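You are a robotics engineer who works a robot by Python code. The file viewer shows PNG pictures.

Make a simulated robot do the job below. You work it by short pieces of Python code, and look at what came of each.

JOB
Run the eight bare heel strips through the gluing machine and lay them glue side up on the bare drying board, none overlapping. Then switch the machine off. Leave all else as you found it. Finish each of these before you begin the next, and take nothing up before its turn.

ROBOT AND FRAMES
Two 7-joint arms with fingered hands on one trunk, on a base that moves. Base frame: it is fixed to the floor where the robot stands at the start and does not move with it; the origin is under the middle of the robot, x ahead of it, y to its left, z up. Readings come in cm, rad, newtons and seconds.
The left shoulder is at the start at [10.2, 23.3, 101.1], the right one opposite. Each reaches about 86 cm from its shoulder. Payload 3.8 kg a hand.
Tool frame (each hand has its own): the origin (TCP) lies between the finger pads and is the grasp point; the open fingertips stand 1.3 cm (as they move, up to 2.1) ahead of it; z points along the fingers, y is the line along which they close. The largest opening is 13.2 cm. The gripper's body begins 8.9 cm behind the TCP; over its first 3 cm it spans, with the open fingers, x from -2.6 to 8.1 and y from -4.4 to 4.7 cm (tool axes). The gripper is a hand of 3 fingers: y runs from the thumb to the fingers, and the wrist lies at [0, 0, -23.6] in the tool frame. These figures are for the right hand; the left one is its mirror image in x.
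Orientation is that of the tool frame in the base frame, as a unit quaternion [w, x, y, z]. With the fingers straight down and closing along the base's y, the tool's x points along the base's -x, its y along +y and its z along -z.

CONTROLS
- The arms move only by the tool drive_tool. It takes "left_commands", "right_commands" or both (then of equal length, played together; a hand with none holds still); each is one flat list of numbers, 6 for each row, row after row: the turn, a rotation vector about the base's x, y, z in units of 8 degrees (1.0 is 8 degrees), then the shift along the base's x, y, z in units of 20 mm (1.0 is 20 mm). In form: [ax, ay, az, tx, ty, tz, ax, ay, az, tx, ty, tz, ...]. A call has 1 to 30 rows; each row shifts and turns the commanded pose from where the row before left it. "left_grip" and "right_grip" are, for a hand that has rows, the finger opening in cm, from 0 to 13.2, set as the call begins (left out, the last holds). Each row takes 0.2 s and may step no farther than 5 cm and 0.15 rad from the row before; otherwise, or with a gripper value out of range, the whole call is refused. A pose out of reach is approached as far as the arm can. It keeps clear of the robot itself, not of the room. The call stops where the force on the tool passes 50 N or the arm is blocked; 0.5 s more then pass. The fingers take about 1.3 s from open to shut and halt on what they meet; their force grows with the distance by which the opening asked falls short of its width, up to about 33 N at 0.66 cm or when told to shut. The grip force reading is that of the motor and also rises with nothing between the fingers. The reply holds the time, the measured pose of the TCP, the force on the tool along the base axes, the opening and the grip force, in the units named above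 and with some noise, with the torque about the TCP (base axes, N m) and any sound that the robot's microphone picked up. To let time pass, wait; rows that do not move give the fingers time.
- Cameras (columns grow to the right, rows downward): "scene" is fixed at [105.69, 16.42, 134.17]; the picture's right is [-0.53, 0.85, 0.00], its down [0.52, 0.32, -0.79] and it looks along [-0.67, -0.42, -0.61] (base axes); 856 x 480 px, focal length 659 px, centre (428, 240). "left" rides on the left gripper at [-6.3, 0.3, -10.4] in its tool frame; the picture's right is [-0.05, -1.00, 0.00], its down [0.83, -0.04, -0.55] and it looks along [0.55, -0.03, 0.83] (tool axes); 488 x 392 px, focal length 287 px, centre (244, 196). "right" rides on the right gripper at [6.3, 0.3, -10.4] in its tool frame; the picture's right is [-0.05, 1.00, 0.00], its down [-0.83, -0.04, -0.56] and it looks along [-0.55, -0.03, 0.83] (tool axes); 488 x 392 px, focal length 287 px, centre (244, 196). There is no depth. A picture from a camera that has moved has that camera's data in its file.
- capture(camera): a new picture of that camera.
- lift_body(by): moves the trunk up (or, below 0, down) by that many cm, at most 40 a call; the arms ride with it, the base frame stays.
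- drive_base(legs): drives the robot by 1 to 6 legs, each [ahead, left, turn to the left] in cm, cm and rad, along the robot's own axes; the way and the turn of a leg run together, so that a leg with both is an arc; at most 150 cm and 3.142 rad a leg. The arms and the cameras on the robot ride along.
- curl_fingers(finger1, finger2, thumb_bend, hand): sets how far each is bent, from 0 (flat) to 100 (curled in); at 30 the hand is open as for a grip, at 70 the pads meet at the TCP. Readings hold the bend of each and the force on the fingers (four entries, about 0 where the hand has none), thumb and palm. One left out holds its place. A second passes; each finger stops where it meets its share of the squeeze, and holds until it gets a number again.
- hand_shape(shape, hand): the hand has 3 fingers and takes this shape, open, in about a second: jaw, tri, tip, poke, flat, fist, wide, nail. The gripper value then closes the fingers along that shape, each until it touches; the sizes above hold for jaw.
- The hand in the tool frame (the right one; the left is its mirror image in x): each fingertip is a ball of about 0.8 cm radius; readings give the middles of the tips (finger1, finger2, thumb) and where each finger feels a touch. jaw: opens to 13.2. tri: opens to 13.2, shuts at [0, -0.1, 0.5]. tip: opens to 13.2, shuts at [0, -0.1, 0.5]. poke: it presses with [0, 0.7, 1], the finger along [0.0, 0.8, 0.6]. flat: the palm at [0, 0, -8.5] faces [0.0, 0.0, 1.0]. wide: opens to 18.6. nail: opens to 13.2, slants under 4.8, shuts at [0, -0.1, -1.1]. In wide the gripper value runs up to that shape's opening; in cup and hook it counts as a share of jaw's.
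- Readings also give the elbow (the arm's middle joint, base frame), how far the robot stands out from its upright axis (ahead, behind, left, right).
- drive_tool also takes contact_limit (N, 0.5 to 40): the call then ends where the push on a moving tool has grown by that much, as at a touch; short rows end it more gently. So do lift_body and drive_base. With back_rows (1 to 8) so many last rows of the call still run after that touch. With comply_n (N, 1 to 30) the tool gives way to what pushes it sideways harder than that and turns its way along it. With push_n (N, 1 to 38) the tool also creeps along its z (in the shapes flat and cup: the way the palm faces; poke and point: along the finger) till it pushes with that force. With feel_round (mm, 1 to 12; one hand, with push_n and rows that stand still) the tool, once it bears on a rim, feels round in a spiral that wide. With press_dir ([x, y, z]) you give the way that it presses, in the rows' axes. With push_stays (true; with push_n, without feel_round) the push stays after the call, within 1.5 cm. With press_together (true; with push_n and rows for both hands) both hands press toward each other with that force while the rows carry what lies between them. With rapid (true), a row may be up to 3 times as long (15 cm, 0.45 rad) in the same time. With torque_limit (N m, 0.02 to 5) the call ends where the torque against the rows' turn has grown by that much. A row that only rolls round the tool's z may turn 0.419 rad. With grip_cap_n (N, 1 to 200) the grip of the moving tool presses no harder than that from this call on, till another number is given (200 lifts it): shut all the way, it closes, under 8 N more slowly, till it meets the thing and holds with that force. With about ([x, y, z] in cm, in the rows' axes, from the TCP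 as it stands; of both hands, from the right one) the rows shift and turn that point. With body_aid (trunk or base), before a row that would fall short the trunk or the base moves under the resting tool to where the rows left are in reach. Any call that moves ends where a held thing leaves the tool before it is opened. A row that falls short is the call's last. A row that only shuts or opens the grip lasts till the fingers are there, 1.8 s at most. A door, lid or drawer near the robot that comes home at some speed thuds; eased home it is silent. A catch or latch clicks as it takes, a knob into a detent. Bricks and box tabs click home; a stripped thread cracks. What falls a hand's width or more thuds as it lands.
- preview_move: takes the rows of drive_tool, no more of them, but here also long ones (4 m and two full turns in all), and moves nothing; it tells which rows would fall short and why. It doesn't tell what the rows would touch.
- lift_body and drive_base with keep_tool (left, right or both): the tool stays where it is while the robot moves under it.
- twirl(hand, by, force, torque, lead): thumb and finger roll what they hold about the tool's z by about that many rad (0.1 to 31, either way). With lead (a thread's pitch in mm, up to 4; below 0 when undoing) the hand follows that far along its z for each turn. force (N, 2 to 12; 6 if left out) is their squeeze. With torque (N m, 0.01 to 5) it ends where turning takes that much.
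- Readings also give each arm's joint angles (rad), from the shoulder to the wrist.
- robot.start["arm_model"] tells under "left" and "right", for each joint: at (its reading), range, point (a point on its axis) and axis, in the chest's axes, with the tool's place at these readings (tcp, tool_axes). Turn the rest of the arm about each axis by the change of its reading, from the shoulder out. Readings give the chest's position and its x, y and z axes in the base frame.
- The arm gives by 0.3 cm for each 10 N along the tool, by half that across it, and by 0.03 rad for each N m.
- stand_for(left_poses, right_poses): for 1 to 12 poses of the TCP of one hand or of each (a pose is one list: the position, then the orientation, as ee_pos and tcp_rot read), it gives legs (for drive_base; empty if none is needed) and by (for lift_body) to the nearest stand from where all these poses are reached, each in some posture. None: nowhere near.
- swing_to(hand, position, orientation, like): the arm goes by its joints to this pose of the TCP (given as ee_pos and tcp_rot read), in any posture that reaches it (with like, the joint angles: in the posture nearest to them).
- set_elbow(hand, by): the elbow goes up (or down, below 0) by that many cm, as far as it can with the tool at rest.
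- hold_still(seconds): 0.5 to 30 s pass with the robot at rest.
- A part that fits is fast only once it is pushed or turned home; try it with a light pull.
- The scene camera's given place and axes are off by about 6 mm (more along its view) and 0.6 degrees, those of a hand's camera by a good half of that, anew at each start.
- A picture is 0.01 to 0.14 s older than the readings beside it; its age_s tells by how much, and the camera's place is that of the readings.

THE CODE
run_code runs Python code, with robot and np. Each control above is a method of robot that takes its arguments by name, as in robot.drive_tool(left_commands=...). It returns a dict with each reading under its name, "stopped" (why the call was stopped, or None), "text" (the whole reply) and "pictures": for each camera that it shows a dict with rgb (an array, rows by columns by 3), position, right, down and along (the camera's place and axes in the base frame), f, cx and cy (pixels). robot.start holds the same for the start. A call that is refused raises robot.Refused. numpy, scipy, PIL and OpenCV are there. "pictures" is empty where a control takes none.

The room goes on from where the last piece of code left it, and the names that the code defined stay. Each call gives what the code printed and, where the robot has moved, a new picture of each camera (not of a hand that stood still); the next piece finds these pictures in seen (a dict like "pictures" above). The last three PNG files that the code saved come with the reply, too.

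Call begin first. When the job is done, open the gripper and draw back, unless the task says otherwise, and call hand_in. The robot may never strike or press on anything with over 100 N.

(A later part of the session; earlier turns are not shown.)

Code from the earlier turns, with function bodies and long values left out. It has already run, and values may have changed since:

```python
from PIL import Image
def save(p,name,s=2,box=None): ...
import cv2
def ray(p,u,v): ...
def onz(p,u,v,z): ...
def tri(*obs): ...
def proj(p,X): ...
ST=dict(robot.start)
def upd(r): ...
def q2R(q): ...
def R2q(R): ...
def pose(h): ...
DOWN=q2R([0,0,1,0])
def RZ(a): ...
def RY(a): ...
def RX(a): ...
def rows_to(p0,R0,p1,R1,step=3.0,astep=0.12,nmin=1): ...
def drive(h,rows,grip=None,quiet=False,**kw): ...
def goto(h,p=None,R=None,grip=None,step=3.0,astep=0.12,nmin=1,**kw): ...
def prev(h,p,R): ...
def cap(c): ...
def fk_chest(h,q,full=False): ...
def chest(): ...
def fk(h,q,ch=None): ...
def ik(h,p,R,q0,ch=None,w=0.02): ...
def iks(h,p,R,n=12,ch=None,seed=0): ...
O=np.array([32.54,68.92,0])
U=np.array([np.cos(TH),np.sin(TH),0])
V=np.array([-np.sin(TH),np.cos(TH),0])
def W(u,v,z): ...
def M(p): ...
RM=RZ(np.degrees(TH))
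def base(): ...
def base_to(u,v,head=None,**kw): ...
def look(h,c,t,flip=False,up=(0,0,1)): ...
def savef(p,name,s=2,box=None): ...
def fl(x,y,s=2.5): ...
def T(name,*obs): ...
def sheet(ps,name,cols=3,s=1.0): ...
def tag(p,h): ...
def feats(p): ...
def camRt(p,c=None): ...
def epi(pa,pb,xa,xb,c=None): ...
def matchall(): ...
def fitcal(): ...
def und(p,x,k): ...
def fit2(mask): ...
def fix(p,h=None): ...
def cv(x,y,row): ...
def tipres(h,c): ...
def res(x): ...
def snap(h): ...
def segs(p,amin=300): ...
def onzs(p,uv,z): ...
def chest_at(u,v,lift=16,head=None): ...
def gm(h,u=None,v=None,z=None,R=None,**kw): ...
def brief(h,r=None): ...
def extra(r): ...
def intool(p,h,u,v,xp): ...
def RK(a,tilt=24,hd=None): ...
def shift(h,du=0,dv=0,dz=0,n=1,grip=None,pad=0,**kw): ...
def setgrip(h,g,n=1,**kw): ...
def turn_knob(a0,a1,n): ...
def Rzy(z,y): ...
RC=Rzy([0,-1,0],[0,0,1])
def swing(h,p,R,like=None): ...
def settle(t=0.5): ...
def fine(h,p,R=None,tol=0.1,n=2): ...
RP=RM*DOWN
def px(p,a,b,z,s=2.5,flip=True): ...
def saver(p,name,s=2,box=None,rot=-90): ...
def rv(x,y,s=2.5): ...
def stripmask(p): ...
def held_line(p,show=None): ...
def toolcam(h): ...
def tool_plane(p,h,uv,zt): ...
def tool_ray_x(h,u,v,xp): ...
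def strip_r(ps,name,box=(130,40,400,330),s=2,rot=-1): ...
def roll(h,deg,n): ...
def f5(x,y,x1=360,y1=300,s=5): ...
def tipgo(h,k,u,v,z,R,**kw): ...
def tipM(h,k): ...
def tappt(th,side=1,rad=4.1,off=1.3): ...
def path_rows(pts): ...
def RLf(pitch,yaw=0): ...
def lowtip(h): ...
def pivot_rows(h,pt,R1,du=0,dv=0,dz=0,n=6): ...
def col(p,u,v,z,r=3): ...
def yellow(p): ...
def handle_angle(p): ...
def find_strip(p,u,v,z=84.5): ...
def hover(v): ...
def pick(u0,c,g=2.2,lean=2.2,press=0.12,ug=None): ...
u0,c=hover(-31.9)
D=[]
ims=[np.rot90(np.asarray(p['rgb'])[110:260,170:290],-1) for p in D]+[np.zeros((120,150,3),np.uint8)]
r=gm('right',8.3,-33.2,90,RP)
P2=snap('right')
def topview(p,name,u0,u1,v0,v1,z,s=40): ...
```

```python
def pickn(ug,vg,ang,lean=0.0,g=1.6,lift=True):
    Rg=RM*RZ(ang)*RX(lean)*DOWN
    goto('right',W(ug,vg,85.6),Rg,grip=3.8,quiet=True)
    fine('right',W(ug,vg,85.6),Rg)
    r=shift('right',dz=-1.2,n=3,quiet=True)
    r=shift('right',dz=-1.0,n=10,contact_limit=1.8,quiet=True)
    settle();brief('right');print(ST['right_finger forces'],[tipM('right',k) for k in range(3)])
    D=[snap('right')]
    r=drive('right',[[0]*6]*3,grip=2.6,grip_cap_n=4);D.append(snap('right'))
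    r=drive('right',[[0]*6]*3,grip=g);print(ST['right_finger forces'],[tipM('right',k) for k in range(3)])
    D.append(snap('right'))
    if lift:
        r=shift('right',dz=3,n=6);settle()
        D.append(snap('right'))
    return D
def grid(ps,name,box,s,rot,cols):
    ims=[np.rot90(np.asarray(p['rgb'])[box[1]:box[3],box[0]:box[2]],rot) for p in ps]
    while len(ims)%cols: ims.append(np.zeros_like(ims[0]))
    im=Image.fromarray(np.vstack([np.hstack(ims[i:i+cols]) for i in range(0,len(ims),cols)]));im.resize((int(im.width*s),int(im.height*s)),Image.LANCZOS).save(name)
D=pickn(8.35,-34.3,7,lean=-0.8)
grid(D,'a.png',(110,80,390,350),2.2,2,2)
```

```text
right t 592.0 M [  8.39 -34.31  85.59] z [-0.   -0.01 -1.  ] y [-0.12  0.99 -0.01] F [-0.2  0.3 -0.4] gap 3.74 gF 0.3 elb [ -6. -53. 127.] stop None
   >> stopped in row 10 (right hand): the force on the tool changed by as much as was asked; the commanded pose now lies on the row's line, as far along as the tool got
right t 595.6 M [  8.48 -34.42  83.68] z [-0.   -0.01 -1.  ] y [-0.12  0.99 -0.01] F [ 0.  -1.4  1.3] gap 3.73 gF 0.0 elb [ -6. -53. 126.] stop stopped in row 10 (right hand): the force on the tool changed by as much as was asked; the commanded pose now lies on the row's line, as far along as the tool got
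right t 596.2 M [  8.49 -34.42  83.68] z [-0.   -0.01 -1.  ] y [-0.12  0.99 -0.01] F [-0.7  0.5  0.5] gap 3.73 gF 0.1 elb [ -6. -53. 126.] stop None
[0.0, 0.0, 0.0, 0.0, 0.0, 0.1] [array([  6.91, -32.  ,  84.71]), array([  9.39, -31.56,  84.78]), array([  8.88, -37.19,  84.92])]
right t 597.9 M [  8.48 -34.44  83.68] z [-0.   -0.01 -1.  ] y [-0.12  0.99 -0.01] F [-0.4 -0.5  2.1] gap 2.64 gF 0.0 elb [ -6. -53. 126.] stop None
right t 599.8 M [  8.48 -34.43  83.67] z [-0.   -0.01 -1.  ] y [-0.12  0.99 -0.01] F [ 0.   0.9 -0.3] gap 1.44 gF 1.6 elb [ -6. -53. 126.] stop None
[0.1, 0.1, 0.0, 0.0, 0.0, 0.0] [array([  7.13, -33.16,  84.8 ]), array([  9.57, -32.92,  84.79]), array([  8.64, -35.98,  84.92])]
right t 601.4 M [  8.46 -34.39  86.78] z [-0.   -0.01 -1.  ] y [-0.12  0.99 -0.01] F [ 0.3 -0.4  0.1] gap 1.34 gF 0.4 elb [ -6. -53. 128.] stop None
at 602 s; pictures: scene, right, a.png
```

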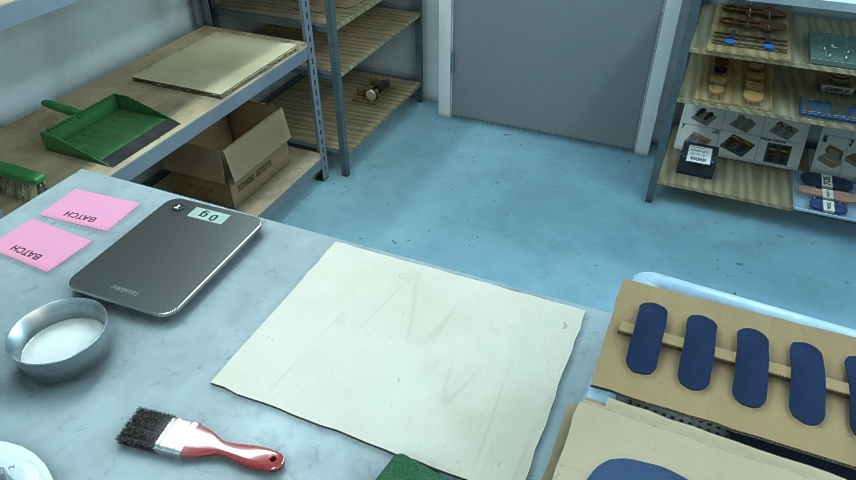

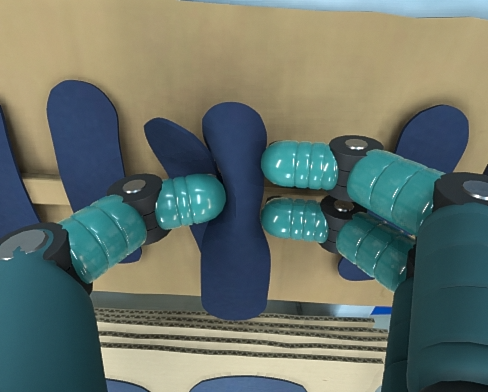

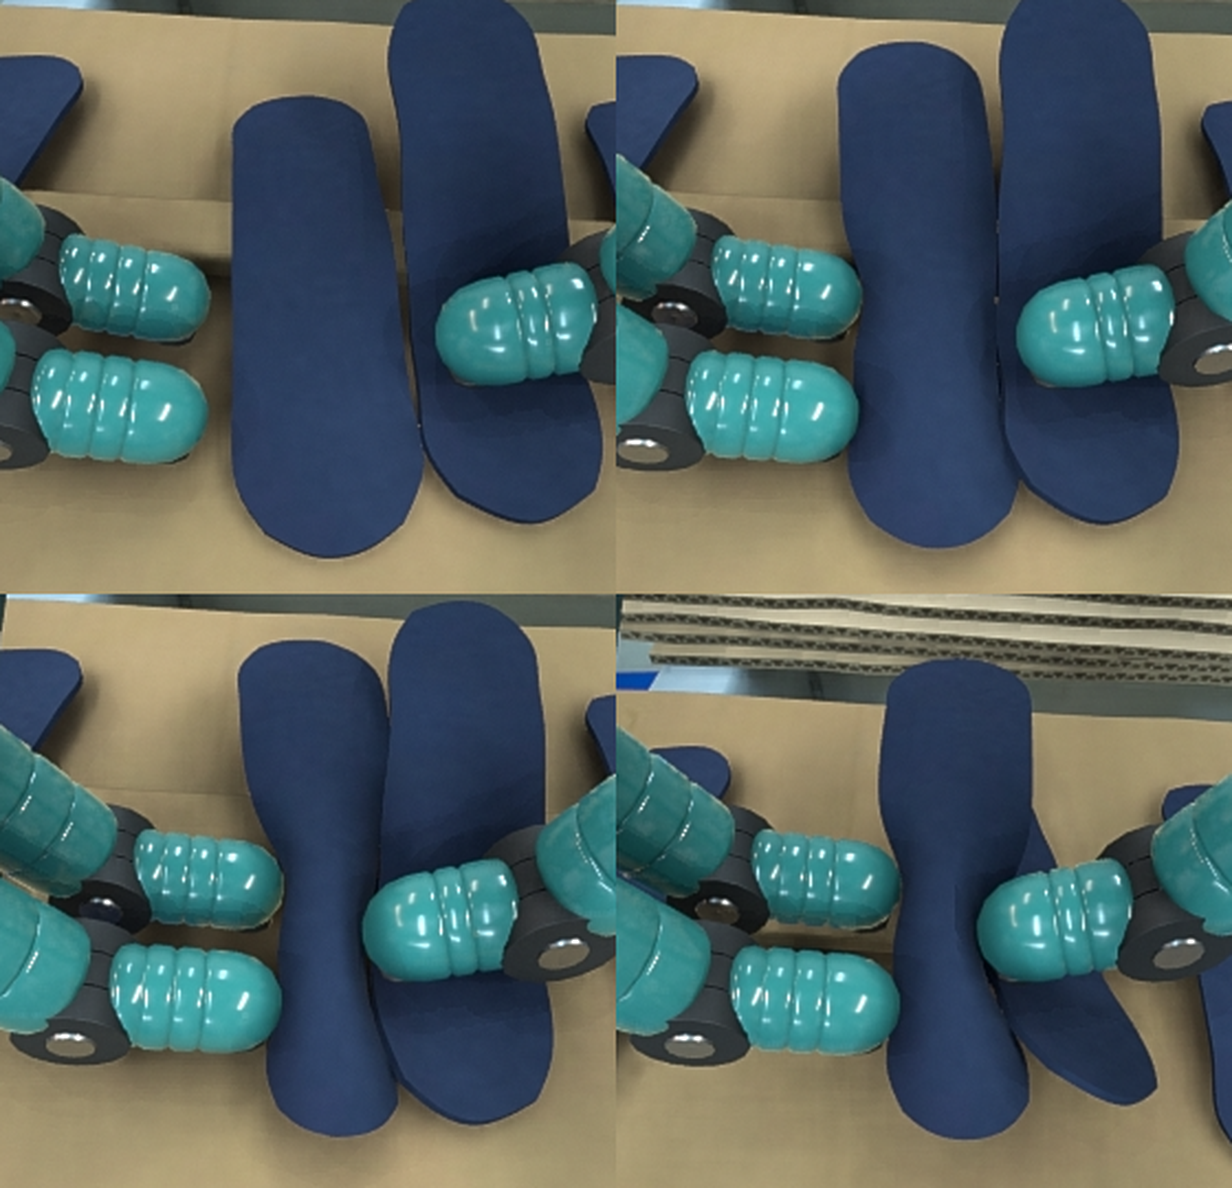

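```python
D=[]
r=shift('right',dz=-2.4,dv=2.4,n=8);D.append(snap('right'))
r=shift('right',dz=-0.9,n=9,contact_limit=1.8);D.append(snap('right'))
r=drive('right',[[0]*6]*3,grip=3.0);D.append(snap('right'))
r=drive('right',[[0]*6]*3,grip=4.6);D.append(snap('right'))
grid(D,'a.png',(60,60,400,350),2.0,2,2)
```

```text
right t 606.1 M [  8.43 -31.93  84.19] z [-0.   -0.01 -1.  ] y [-0.12  0.99 -0.01] F [ 0.5 -0.4 -0.4] gap 1.34 gF 0.3 elb [ -5. -51. 126.] stop None
   >> stopped in row 8 (right hand): the force on the tool changed by as much as was asked; the commanded pose now lies on the row's line, as far along as the tool got
right t 608.5 M [  8.56 -31.95  83.7 ] z [-0.   -0.01 -1.  ] y [-0.12  0.99 -0.01] F [0.7 0.5 0.2] gap 1.34 gF 1.1 elb [ -5. -51. 126.] stop stopped in row 8 (right hand): the force on the tool changed by as much as was asked; the commanded pose now lies on the row's line, as far along as the tool got
right t 610.3 M [  8.56 -31.97  83.75] z [-0.   -0.01 -1.  ] y [-0.13  0.99 -0.01] F [ 0.7 -0.7  2. ] gap 3.07 gF 0.0 elb [ -5. -51. 126.] stop None
right t 612.0 M [  8.45 -32.02  83.63] z [-0.   -0.02 -1.  ] y [-0.12  0.99 -0.02] F [-0.2 -1.5  3.3] gap 4.76 gF 0.0 elb [ -5. -51. 126.] stop None
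at 612 s; pictures: scene, right, a.png
```

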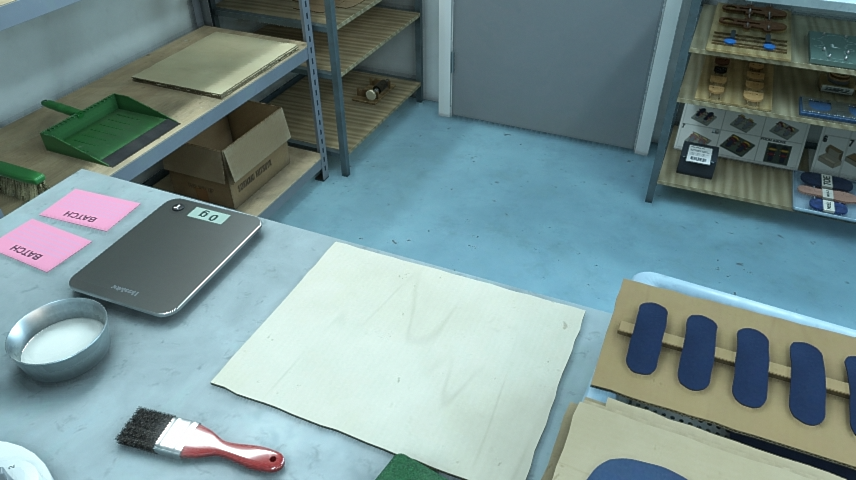

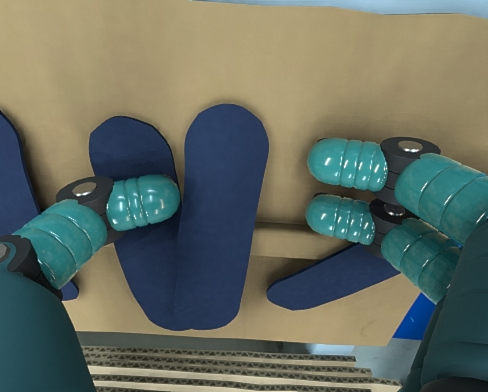

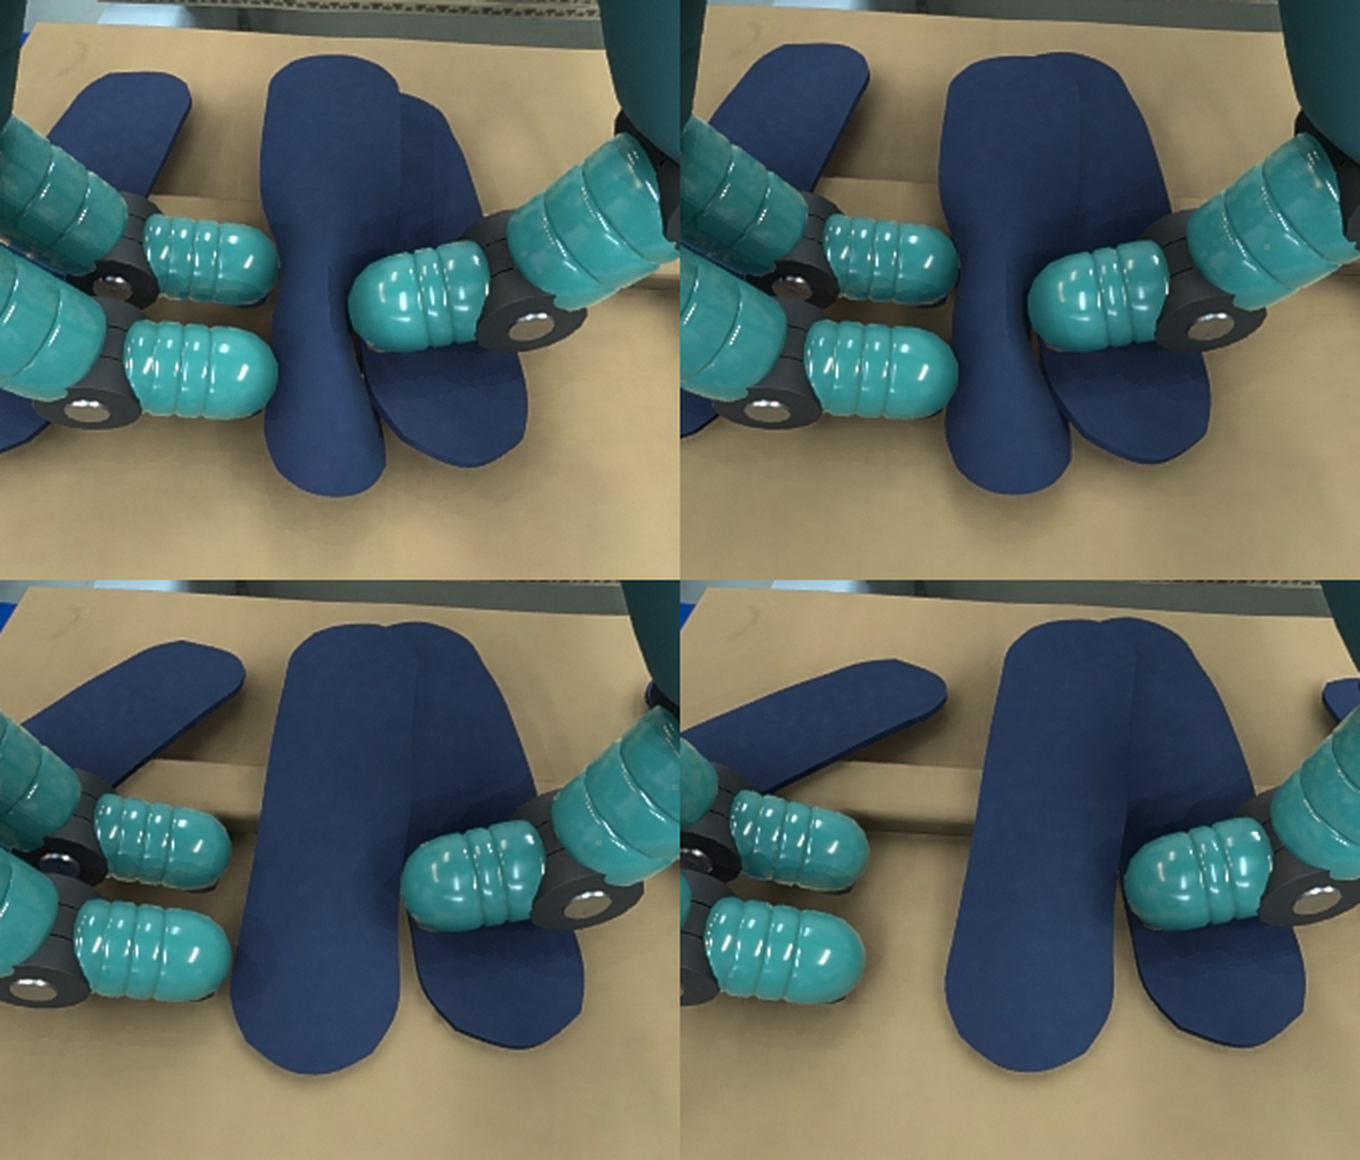

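```python
r=shift('right',dz=2,n=5)
r=gm('right',11,-32,98,RP)
r=upd(robot.hand_shape(shape='wide',hand='right'))
r=gm('right',12,-32,98,RM*RY(12)*DOWN);settle()
P3=snap('right');_=topview(P3,'a.png',1,21,-48,-18,84.5)
```

```text
right t 615.4 M [  8.53 -31.89  85.74] z [-0.   -0.01 -1.  ] y [-0.13  0.99 -0.01] F [-0.9 -0.2 -0.4] gap 4.4 gF 0.1 elb [ -5. -51. 127.] stop None
right t 616.9 M [ 10.85 -32.23  97.82] z [ 0. -0. -1.] y [ 0.  1. -0.] F [ 0.   0.  -0.7] gap 4.4 gF 0.1 elb [ -8. -53. 132.] stop None
right t 618.8 M [ 12.06 -31.83  98.15] z [-0.21  0.   -0.98] y [-0.  1.  0.] F [-0.1  0.1 -0.5] gap 18.54 gF 0.1 elb [ -5. -50. 130.] stop None
at 620 s; pictures: scene, right, a.png
```

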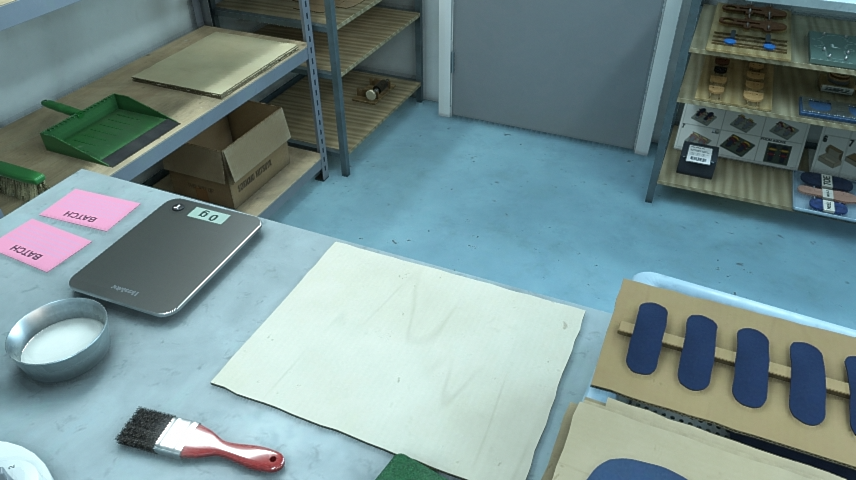

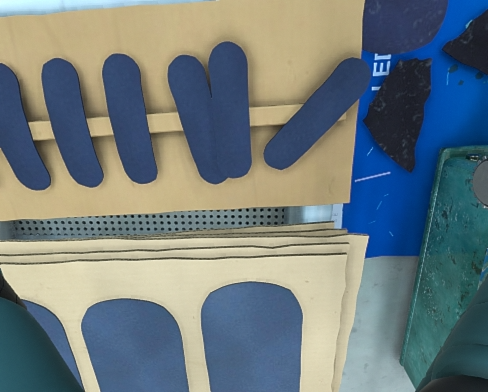

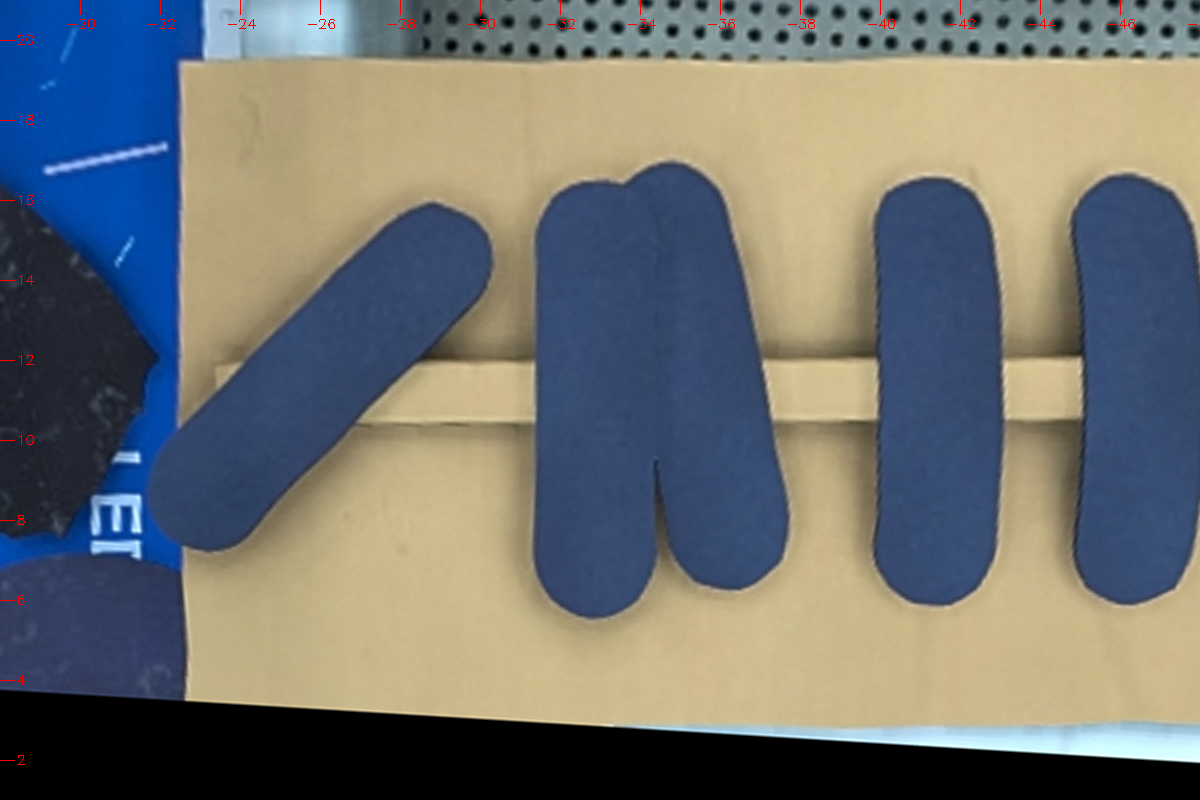

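```python
r=upd(robot.hand_shape(shape='jaw',hand='right'))
RD=RM*RX(18)*DOWN
def drag(a,b,ztop,R=None,press=0.0):
    R=RD if R is None else R
    tipgo('right',2,a[0],a[1],ztop+2.6,R,quiet=True);settle()
    tipgo('right',2,a[0],a[1],ztop+1.6,R,quiet=True)
    r=shift('right',dz=-1.4,n=12,contact_limit=1.8,quiet=True)
    if press: shift('right',dz=-press,quiet=True)
    print('pressed at',tipM('right',2),ST['right_finger forces'])
    n=int(np.ceil(np.linalg.norm(np.array(b)-a)/0.5))
    shift('right',du=b[0]-a[0],dv=b[1]-a[1],n=n)
    p=snap('right')
    shift('right',dz=2.5,n=4,quiet=True)
    return p
r=drive('right',[[0]*6]*4,grip=4,grip_cap_n=200,quiet=True)
r=gm('right',8.7,-21,94,RD);print([tipM('right',k) for k in range(3)])
```

```text
right t 626.8 M [  8.83 -20.81  93.9 ] z [-0.    0.31 -0.95] y [0.   0.95 0.31] F [-0.3 -0.8 -0.1] gap 3.96 gF 0.0 elb [ -5. -51. 129.] stop None
[array([  7.64, -18.01,  94.35]), array([ 10.01, -17.98,  94.25]), array([  8.87, -23.42,  92.61])]
at 627 s; pictures: scene, right
```

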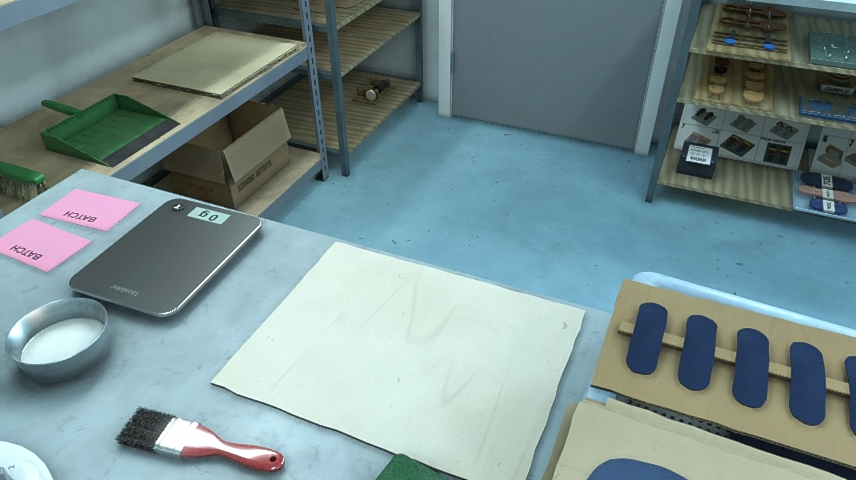

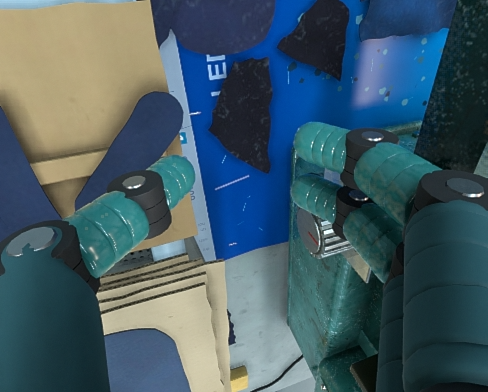

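```python
def drag(a,b,ztop,yaw0=0,yaw1=0,lean=18):
    R=RM*RZ(yaw0)*RX(lean)*DOWN;R1=RM*RZ(yaw1)*RX(lean)*DOWN
    tipgo('right',2,a[0],a[1],ztop+3.0,R,quiet=True);settle()
    tipgo('right',2,a[0],a[1],ztop+1.7,R,quiet=True)
    r=shift('right',dz=-1.3,n=12,contact_limit=1.8,quiet=True)
    print('pressed at',tipM('right',2),ST['right_finger forces'])
    n=int(max(np.ceil(np.linalg.norm(np.array(b)-a)/0.5),abs(yaw1-yaw0)/5))
    p0=snap('right')
    drive('right',pivot_rows('right',np.array(ST['right_fingertips'][2]),R1,du=b[0]-a[0],dv=b[1]-a[1],n=n))
    p=snap('right')
    shift('right',dz=2.5,n=4,quiet=True)
    return [p0,p]
D=drag((9.0,-23.7),(8.1,-24.9),84.2,0,45)
D+=drag((11.2,-32.4),(11.2,-29.7),84.8,0,0)
r=gm('right',10,-30,96,RP,grip=13.2);settle()
P3=snap('right');_=topview(P3,'a.png',1,21,-48,-18,84.5);grid(D,'b.png',(60,60,400,350),1.5,2,2)
```

```text
>> stopped in row 8 (right hand): the force on the tool changed by as much as was asked; the commanded pose now lies on the row's line, as far along as the tool got
right t 633.2 M [  8.82 -21.2   86.41] z [ 0.01  0.32 -0.95] y [0.   0.95 0.32] F [-0.1 -0.7  0.4] gap 3.96 gF 0.1 elb [ -4. -50. 126.] stop stopped in row 8 (right hand): the force on the tool changed by as much as was asked; the commanded pose now lies on the row's line, as far along as the tool got
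pressed at [  8.86 -23.8   85.09] [0.1, 0.1, 0.0, 0.0, 0.1, 0.0]
right t 635.5 M [  6.08 -23.11  86.34] z [-0.21  0.22 -0.95] y [-0.68  0.67  0.31] F [ 0.9 -0.   0.6] gap 3.97 gF 0.1 elb [ -3. -51. 122.] stop None
   >> stopped in row 8 (right hand): the force on the tool changed by as much as was asked; the commanded pose now lies on the row's line, as far along as the tool got
right t 642.1 M [ 11.05 -29.76  87.05] z [ 0.    0.31 -0.95] y [0.   0.95 0.31] F [0.2 1.2 0.6] gap 4.01 gF 0.0 elb [ -7. -55. 125.] stop stopped in row 8 (right hand): the force on the tool changed by as much as was asked; the commanded pose now lies on the row's line, as far along as the tool got
pressed at [ 11.09 -32.37  85.75] [0.1, 0.0, 0.0, 0.0, 0.1, 0.0]
right t 643.9 M [ 11.02 -27.01  87.08] z [ 0.    0.31 -0.95] y [0.   0.95 0.31] F [0.3 0.7 0.8] gap 4.07 gF 0.0 elb [ -6. -54. 124.] stop None
right t 646.3 M [ 10.06 -30.11  95.97] z [-0.  0. -1.] y [-0.  1.  0.] F [ 0.4 -0.7 -0.3] gap 12.57 gF 0.0 elb [ -7. -51. 132.] stop None
at 647 s; pictures: scene, right, a.png, b.png
```

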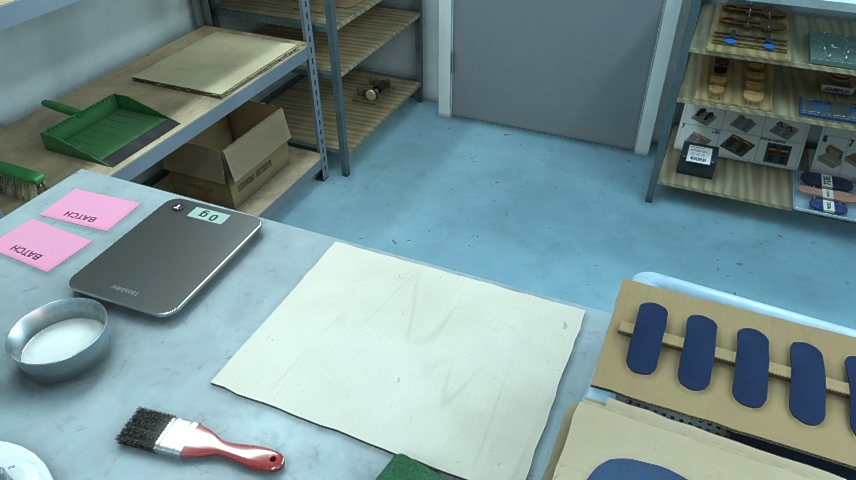

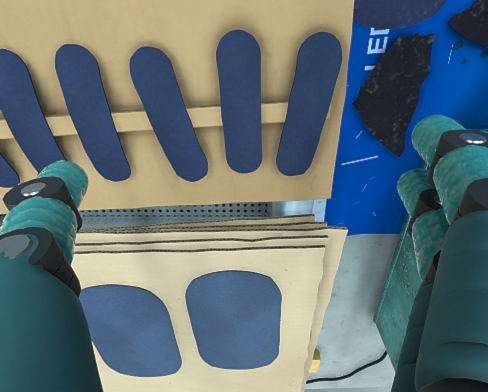

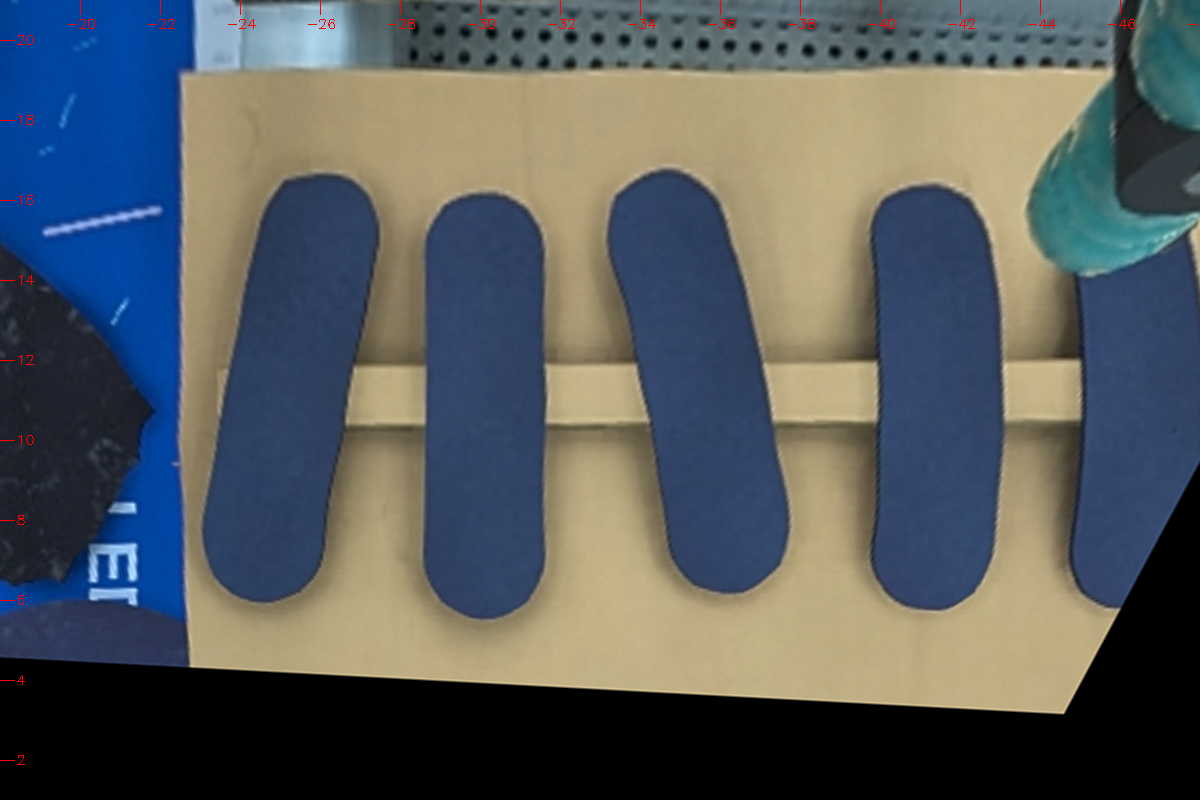

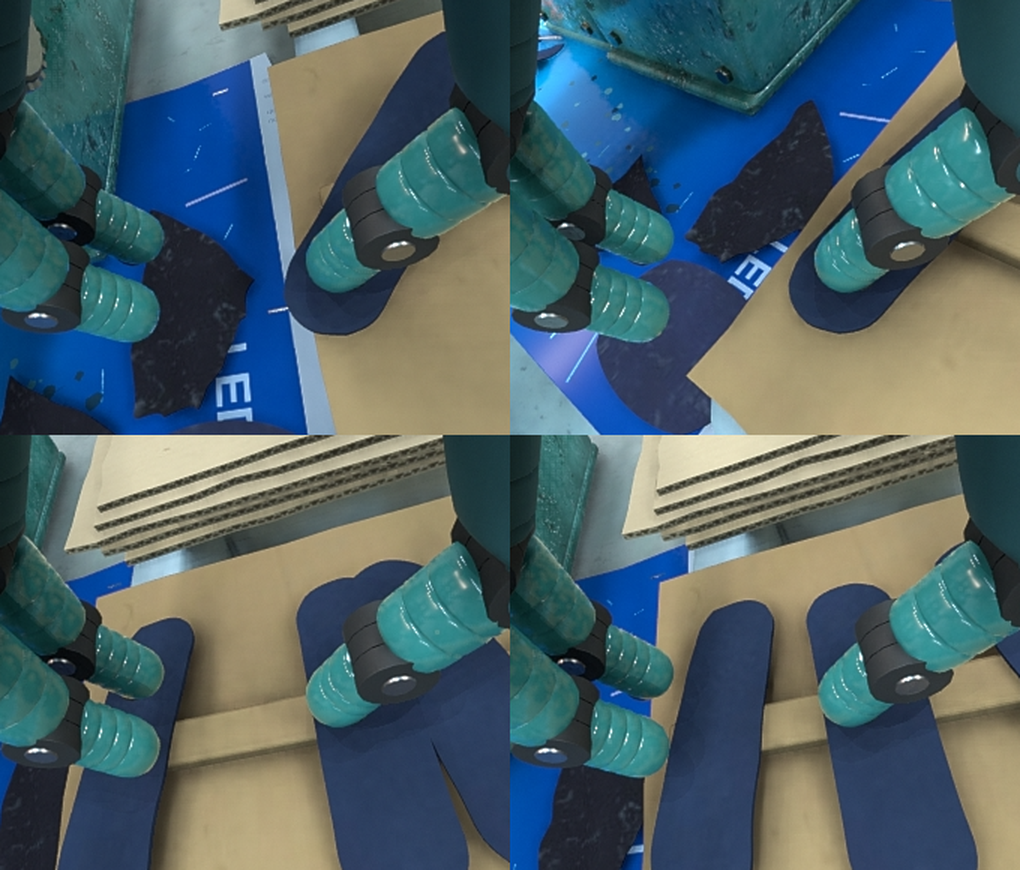

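```python
u0,c=find_strip(P3,11.2,-30.1)
r=upd(robot.hand_shape(shape='nail',hand='right'))
r=gm('right',8.3,-30.1,90,RP,grip=3.8);settle()
u0,c=find_strip(snap('right'),11.2,-30.1)
D=pickn(8.3,np.polyval(c,8.3)+0.12,0,lean=0.8,g=1.7)
grid(D,'a.png',(110,80,390,350),2.2,2,2)
```

```text
strip u 5.63 16.13 v@8.3 -30.09 ang -0.3 w 2.72 2.83
right t 651.1 M [  8.1  -30.16  89.92] z [-0.  0. -1.] y [-0.01  1.    0.  ] F [-0.1  0.4  0.2] gap 8.03 gF 0.1 elb [ -6. -51. 129.] stop None
strip u 5.82 16.31 v@8.3 -30.09 ang -0.1 w 2.78 2.93
right t 655.5 M [  8.37 -29.94  85.58] z [ 0.    0.01 -1.  ] y [-0.01  1.    0.01] F [ 0.5  0.  -0.1] gap 3.75 gF 0.1 elb [ -4. -51. 127.] stop None
   >> stopped in row 10 (right hand): the force on the tool changed by as much as was asked; the commanded pose now lies on the row's line, as far along as the tool got
right t 659.1 M [  8.37 -30.04  83.67] z [ 0.    0.01 -1.  ] y [-0.01  1.    0.01] F [-0.9 -0.3  1.8] gap 3.84 gF 0.0 elb [ -4. -51. 126.] stop stopped in row 10 (right hand): the force on the tool changed by as much as was asked; the commanded pose now lies on the row's line, as far along as the tool got
right t 659.7 M [  8.37 -30.05  83.67] z [ 0.    0.01 -1.  ] y [-0.01  1.    0.01] F [0.2 0.3 0.4] gap 3.84 gF 0.1 elb [ -4. -51. 126.] stop None
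[0.1, 0.1, 0.0, 0.0, 1.1, 0.1] [array([  7.14, -27.32,  84.74]), array([  9.52, -27.35,  84.89]), array([  8.41, -32.84,  84.89])]
right t 661.4 M [  8.37 -30.05  83.63] z [ 0.    0.01 -1.  ] y [-0.01  1.    0.01] F [ 0.2  0.6 -0.3] gap 2.35 gF 1.1 elb [ -4. -50. 126.] stop None
right t 662.6 M [  8.37 -30.05  83.63] z [ 0.    0.01 -1.  ] y [-0.01  1.    0.01] F [ 0.3 -0.4 -0.5] gap 1.56 gF 2.0 elb [ -4. -50. 126.] stop None
[0.0, 0.0, 0.0, 0.0, 0.0, 0.0] [array([  7.26, -28.72,  84.83]), array([  9.55, -28.64,  84.88]), array([  8.42, -31.69,  84.95])]
right t 664.4 M [  8.27 -30.02  86.59] z [ 0.    0.01 -1.  ] y [-0.01  1.    0.01] F [-0.1 -0.3  0.6] gap 1.13 gF 1.4 elb [ -5. -51. 127.] stop None
at 665 s; pictures: scene, right, a.png
```

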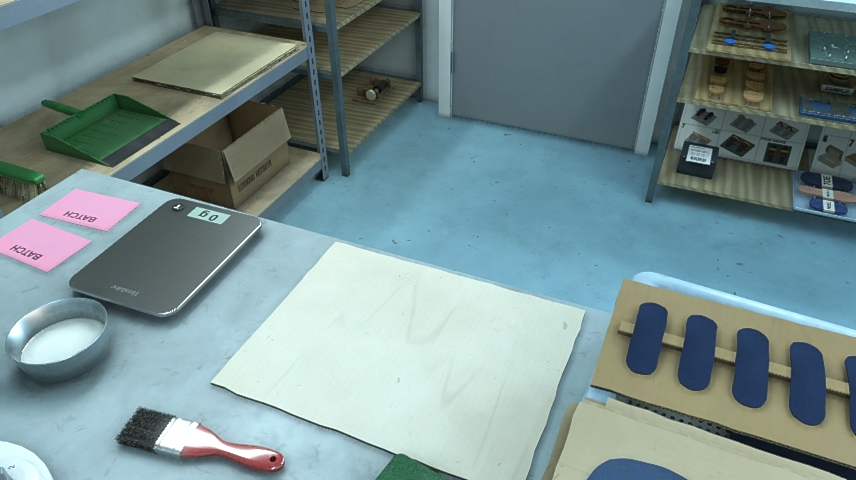

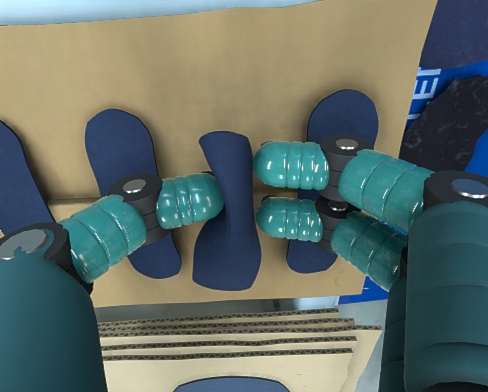

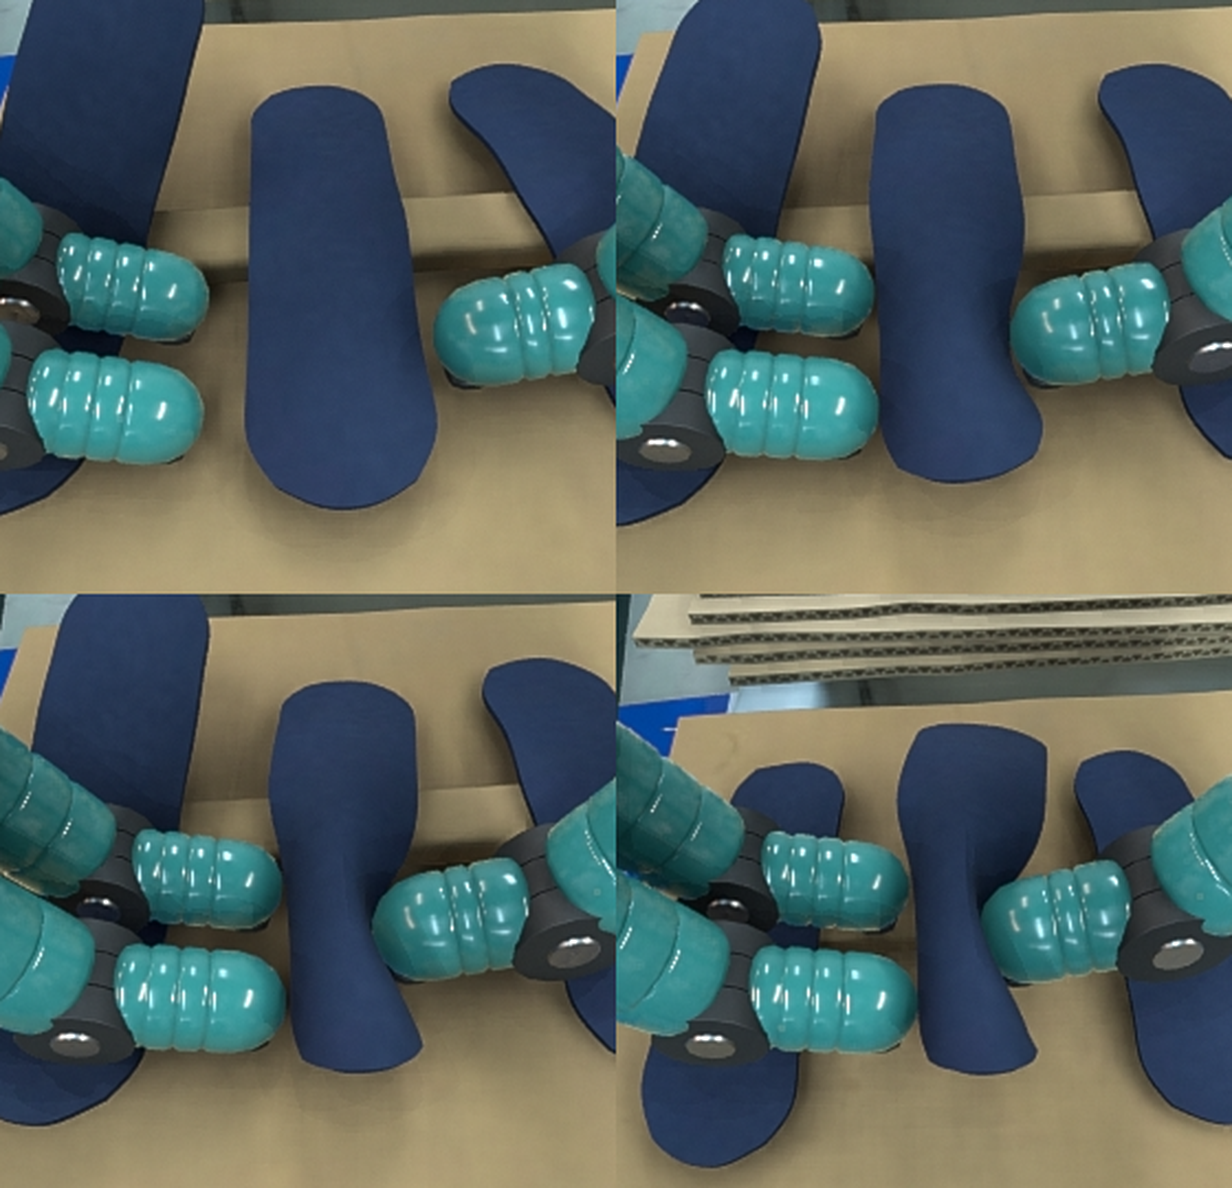

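```python
D=[D[-1]]
r=drive('right',[[0]*6]*3,grip=2.3);settle(1.0);brief('right');D.append(snap('right'))
settle(2.0);brief('right');D.append(snap('right'))
grid(D,'a.png',(130,80,370,350),2.4,2,3)
```

```text
right t 668.5 M [  8.28 -30.02  86.59] z [ 0.    0.01 -1.  ] y [-0.01  1.    0.01] F [ 0.6 -0.3  0.7] gap 2.14 gF 0.0 elb [ -5. -51. 127.] stop None
right t 669.6 M [  8.28 -30.02  86.58] z [ 0.    0.01 -1.  ] y [-0.01  1.    0.01] F [-0.4  0.7  0.2] gap 2.14 gF 0.1 elb [ -5. -51. 127.] stop None
right t 671.8 M [  8.28 -30.02  86.58] z [ 0.    0.01 -1.  ] y [-0.01  1.    0.01] F [-0.7 -0.4  0.6] gap 2.14 gF 0.2 elb [ -5. -51. 127.] stop None
at 672 s; pictures: scene, right, a.png
```

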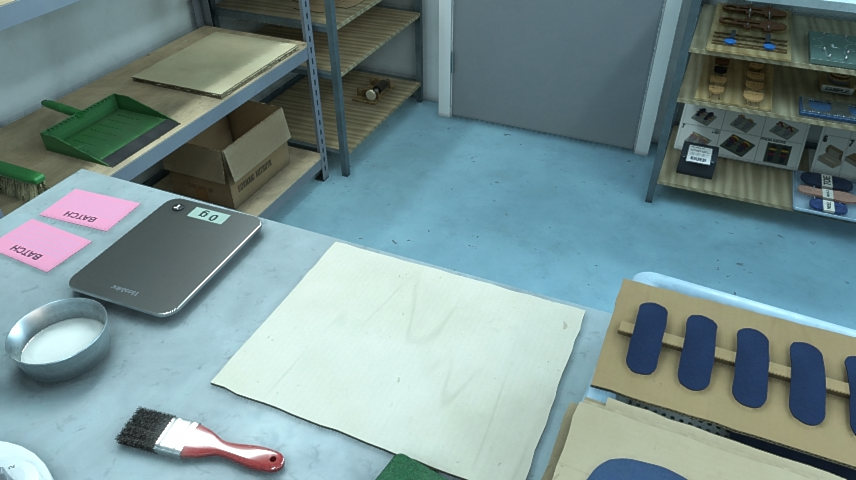

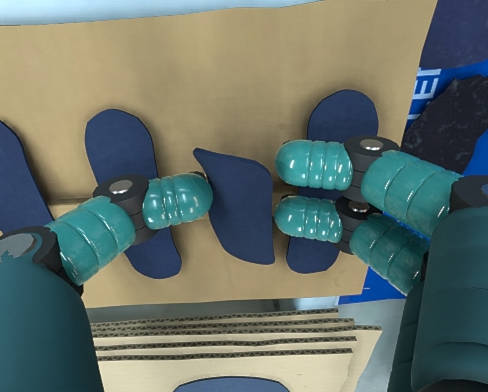

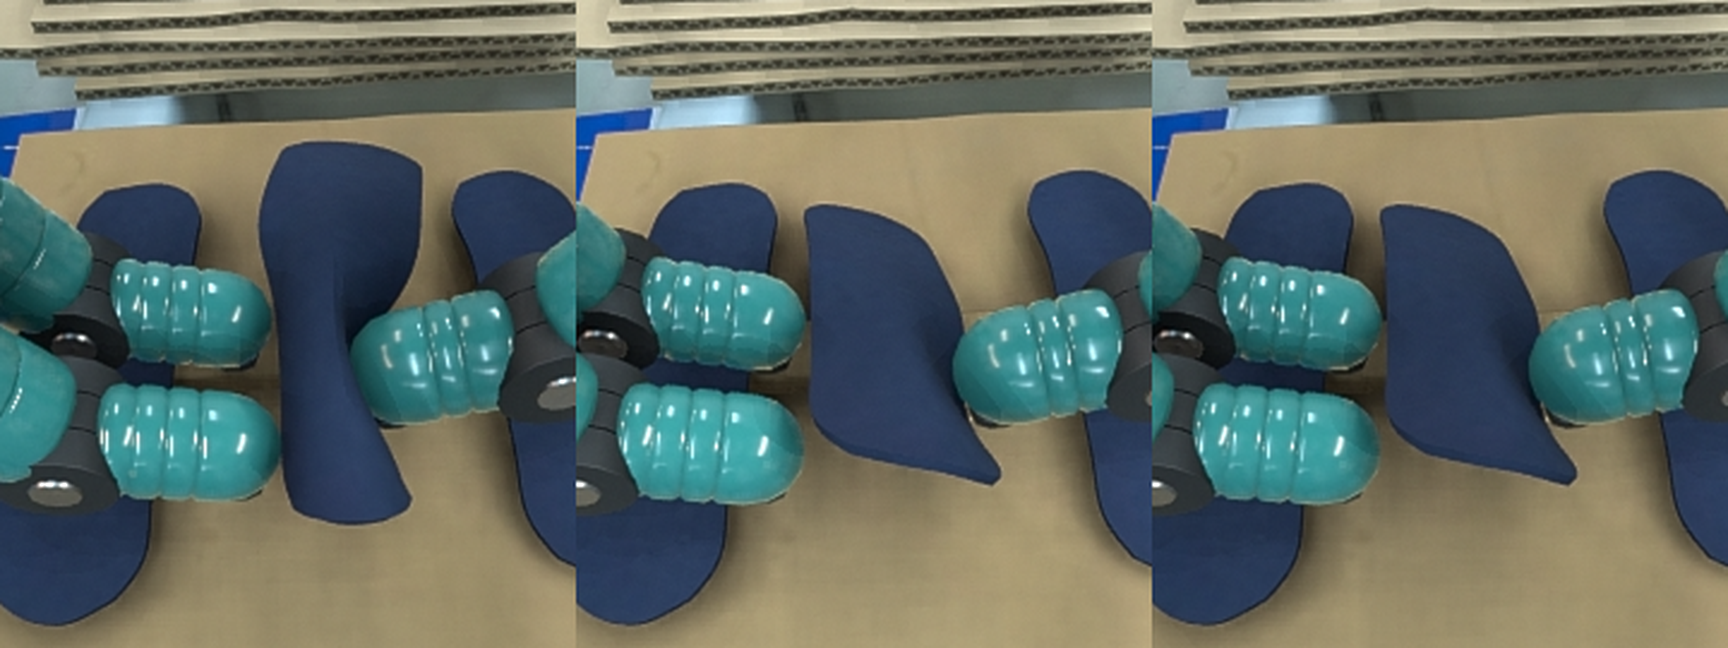

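```python
ps=[snap('right'),snap('left')];sc=cap('scene')
savef(ps[0],'a.png',2);save(ps[1],'b.png',2);save(sc,'c.png',1.5)
brief('right');brief('left');print(ST['right_fingertips'])
```

```text
right t 671.8 M [  8.28 -30.02  86.58] z [ 0.    0.01 -1.  ] y [-0.01  1.    0.01] F [-0.7 -0.4  0.6] gap 2.14 gF 0.2 elb [ -5. -51. 127.] stop None
left t 671.8 M [  3.99  18.04 112.26] z [-0. -1.  0.] y [0.01 0.   1.  ] F [ 0.   0.  -0.3] gap 4.03 gF 0.1 elb [-25.  42. 120.] stop None
[[1.21, 1.95, -1.15], [-1.16, 1.94, -1.15], [-0.06, -2.0, -1.2]]
at 674 s; pictures: a.png, b.png, c.png
```

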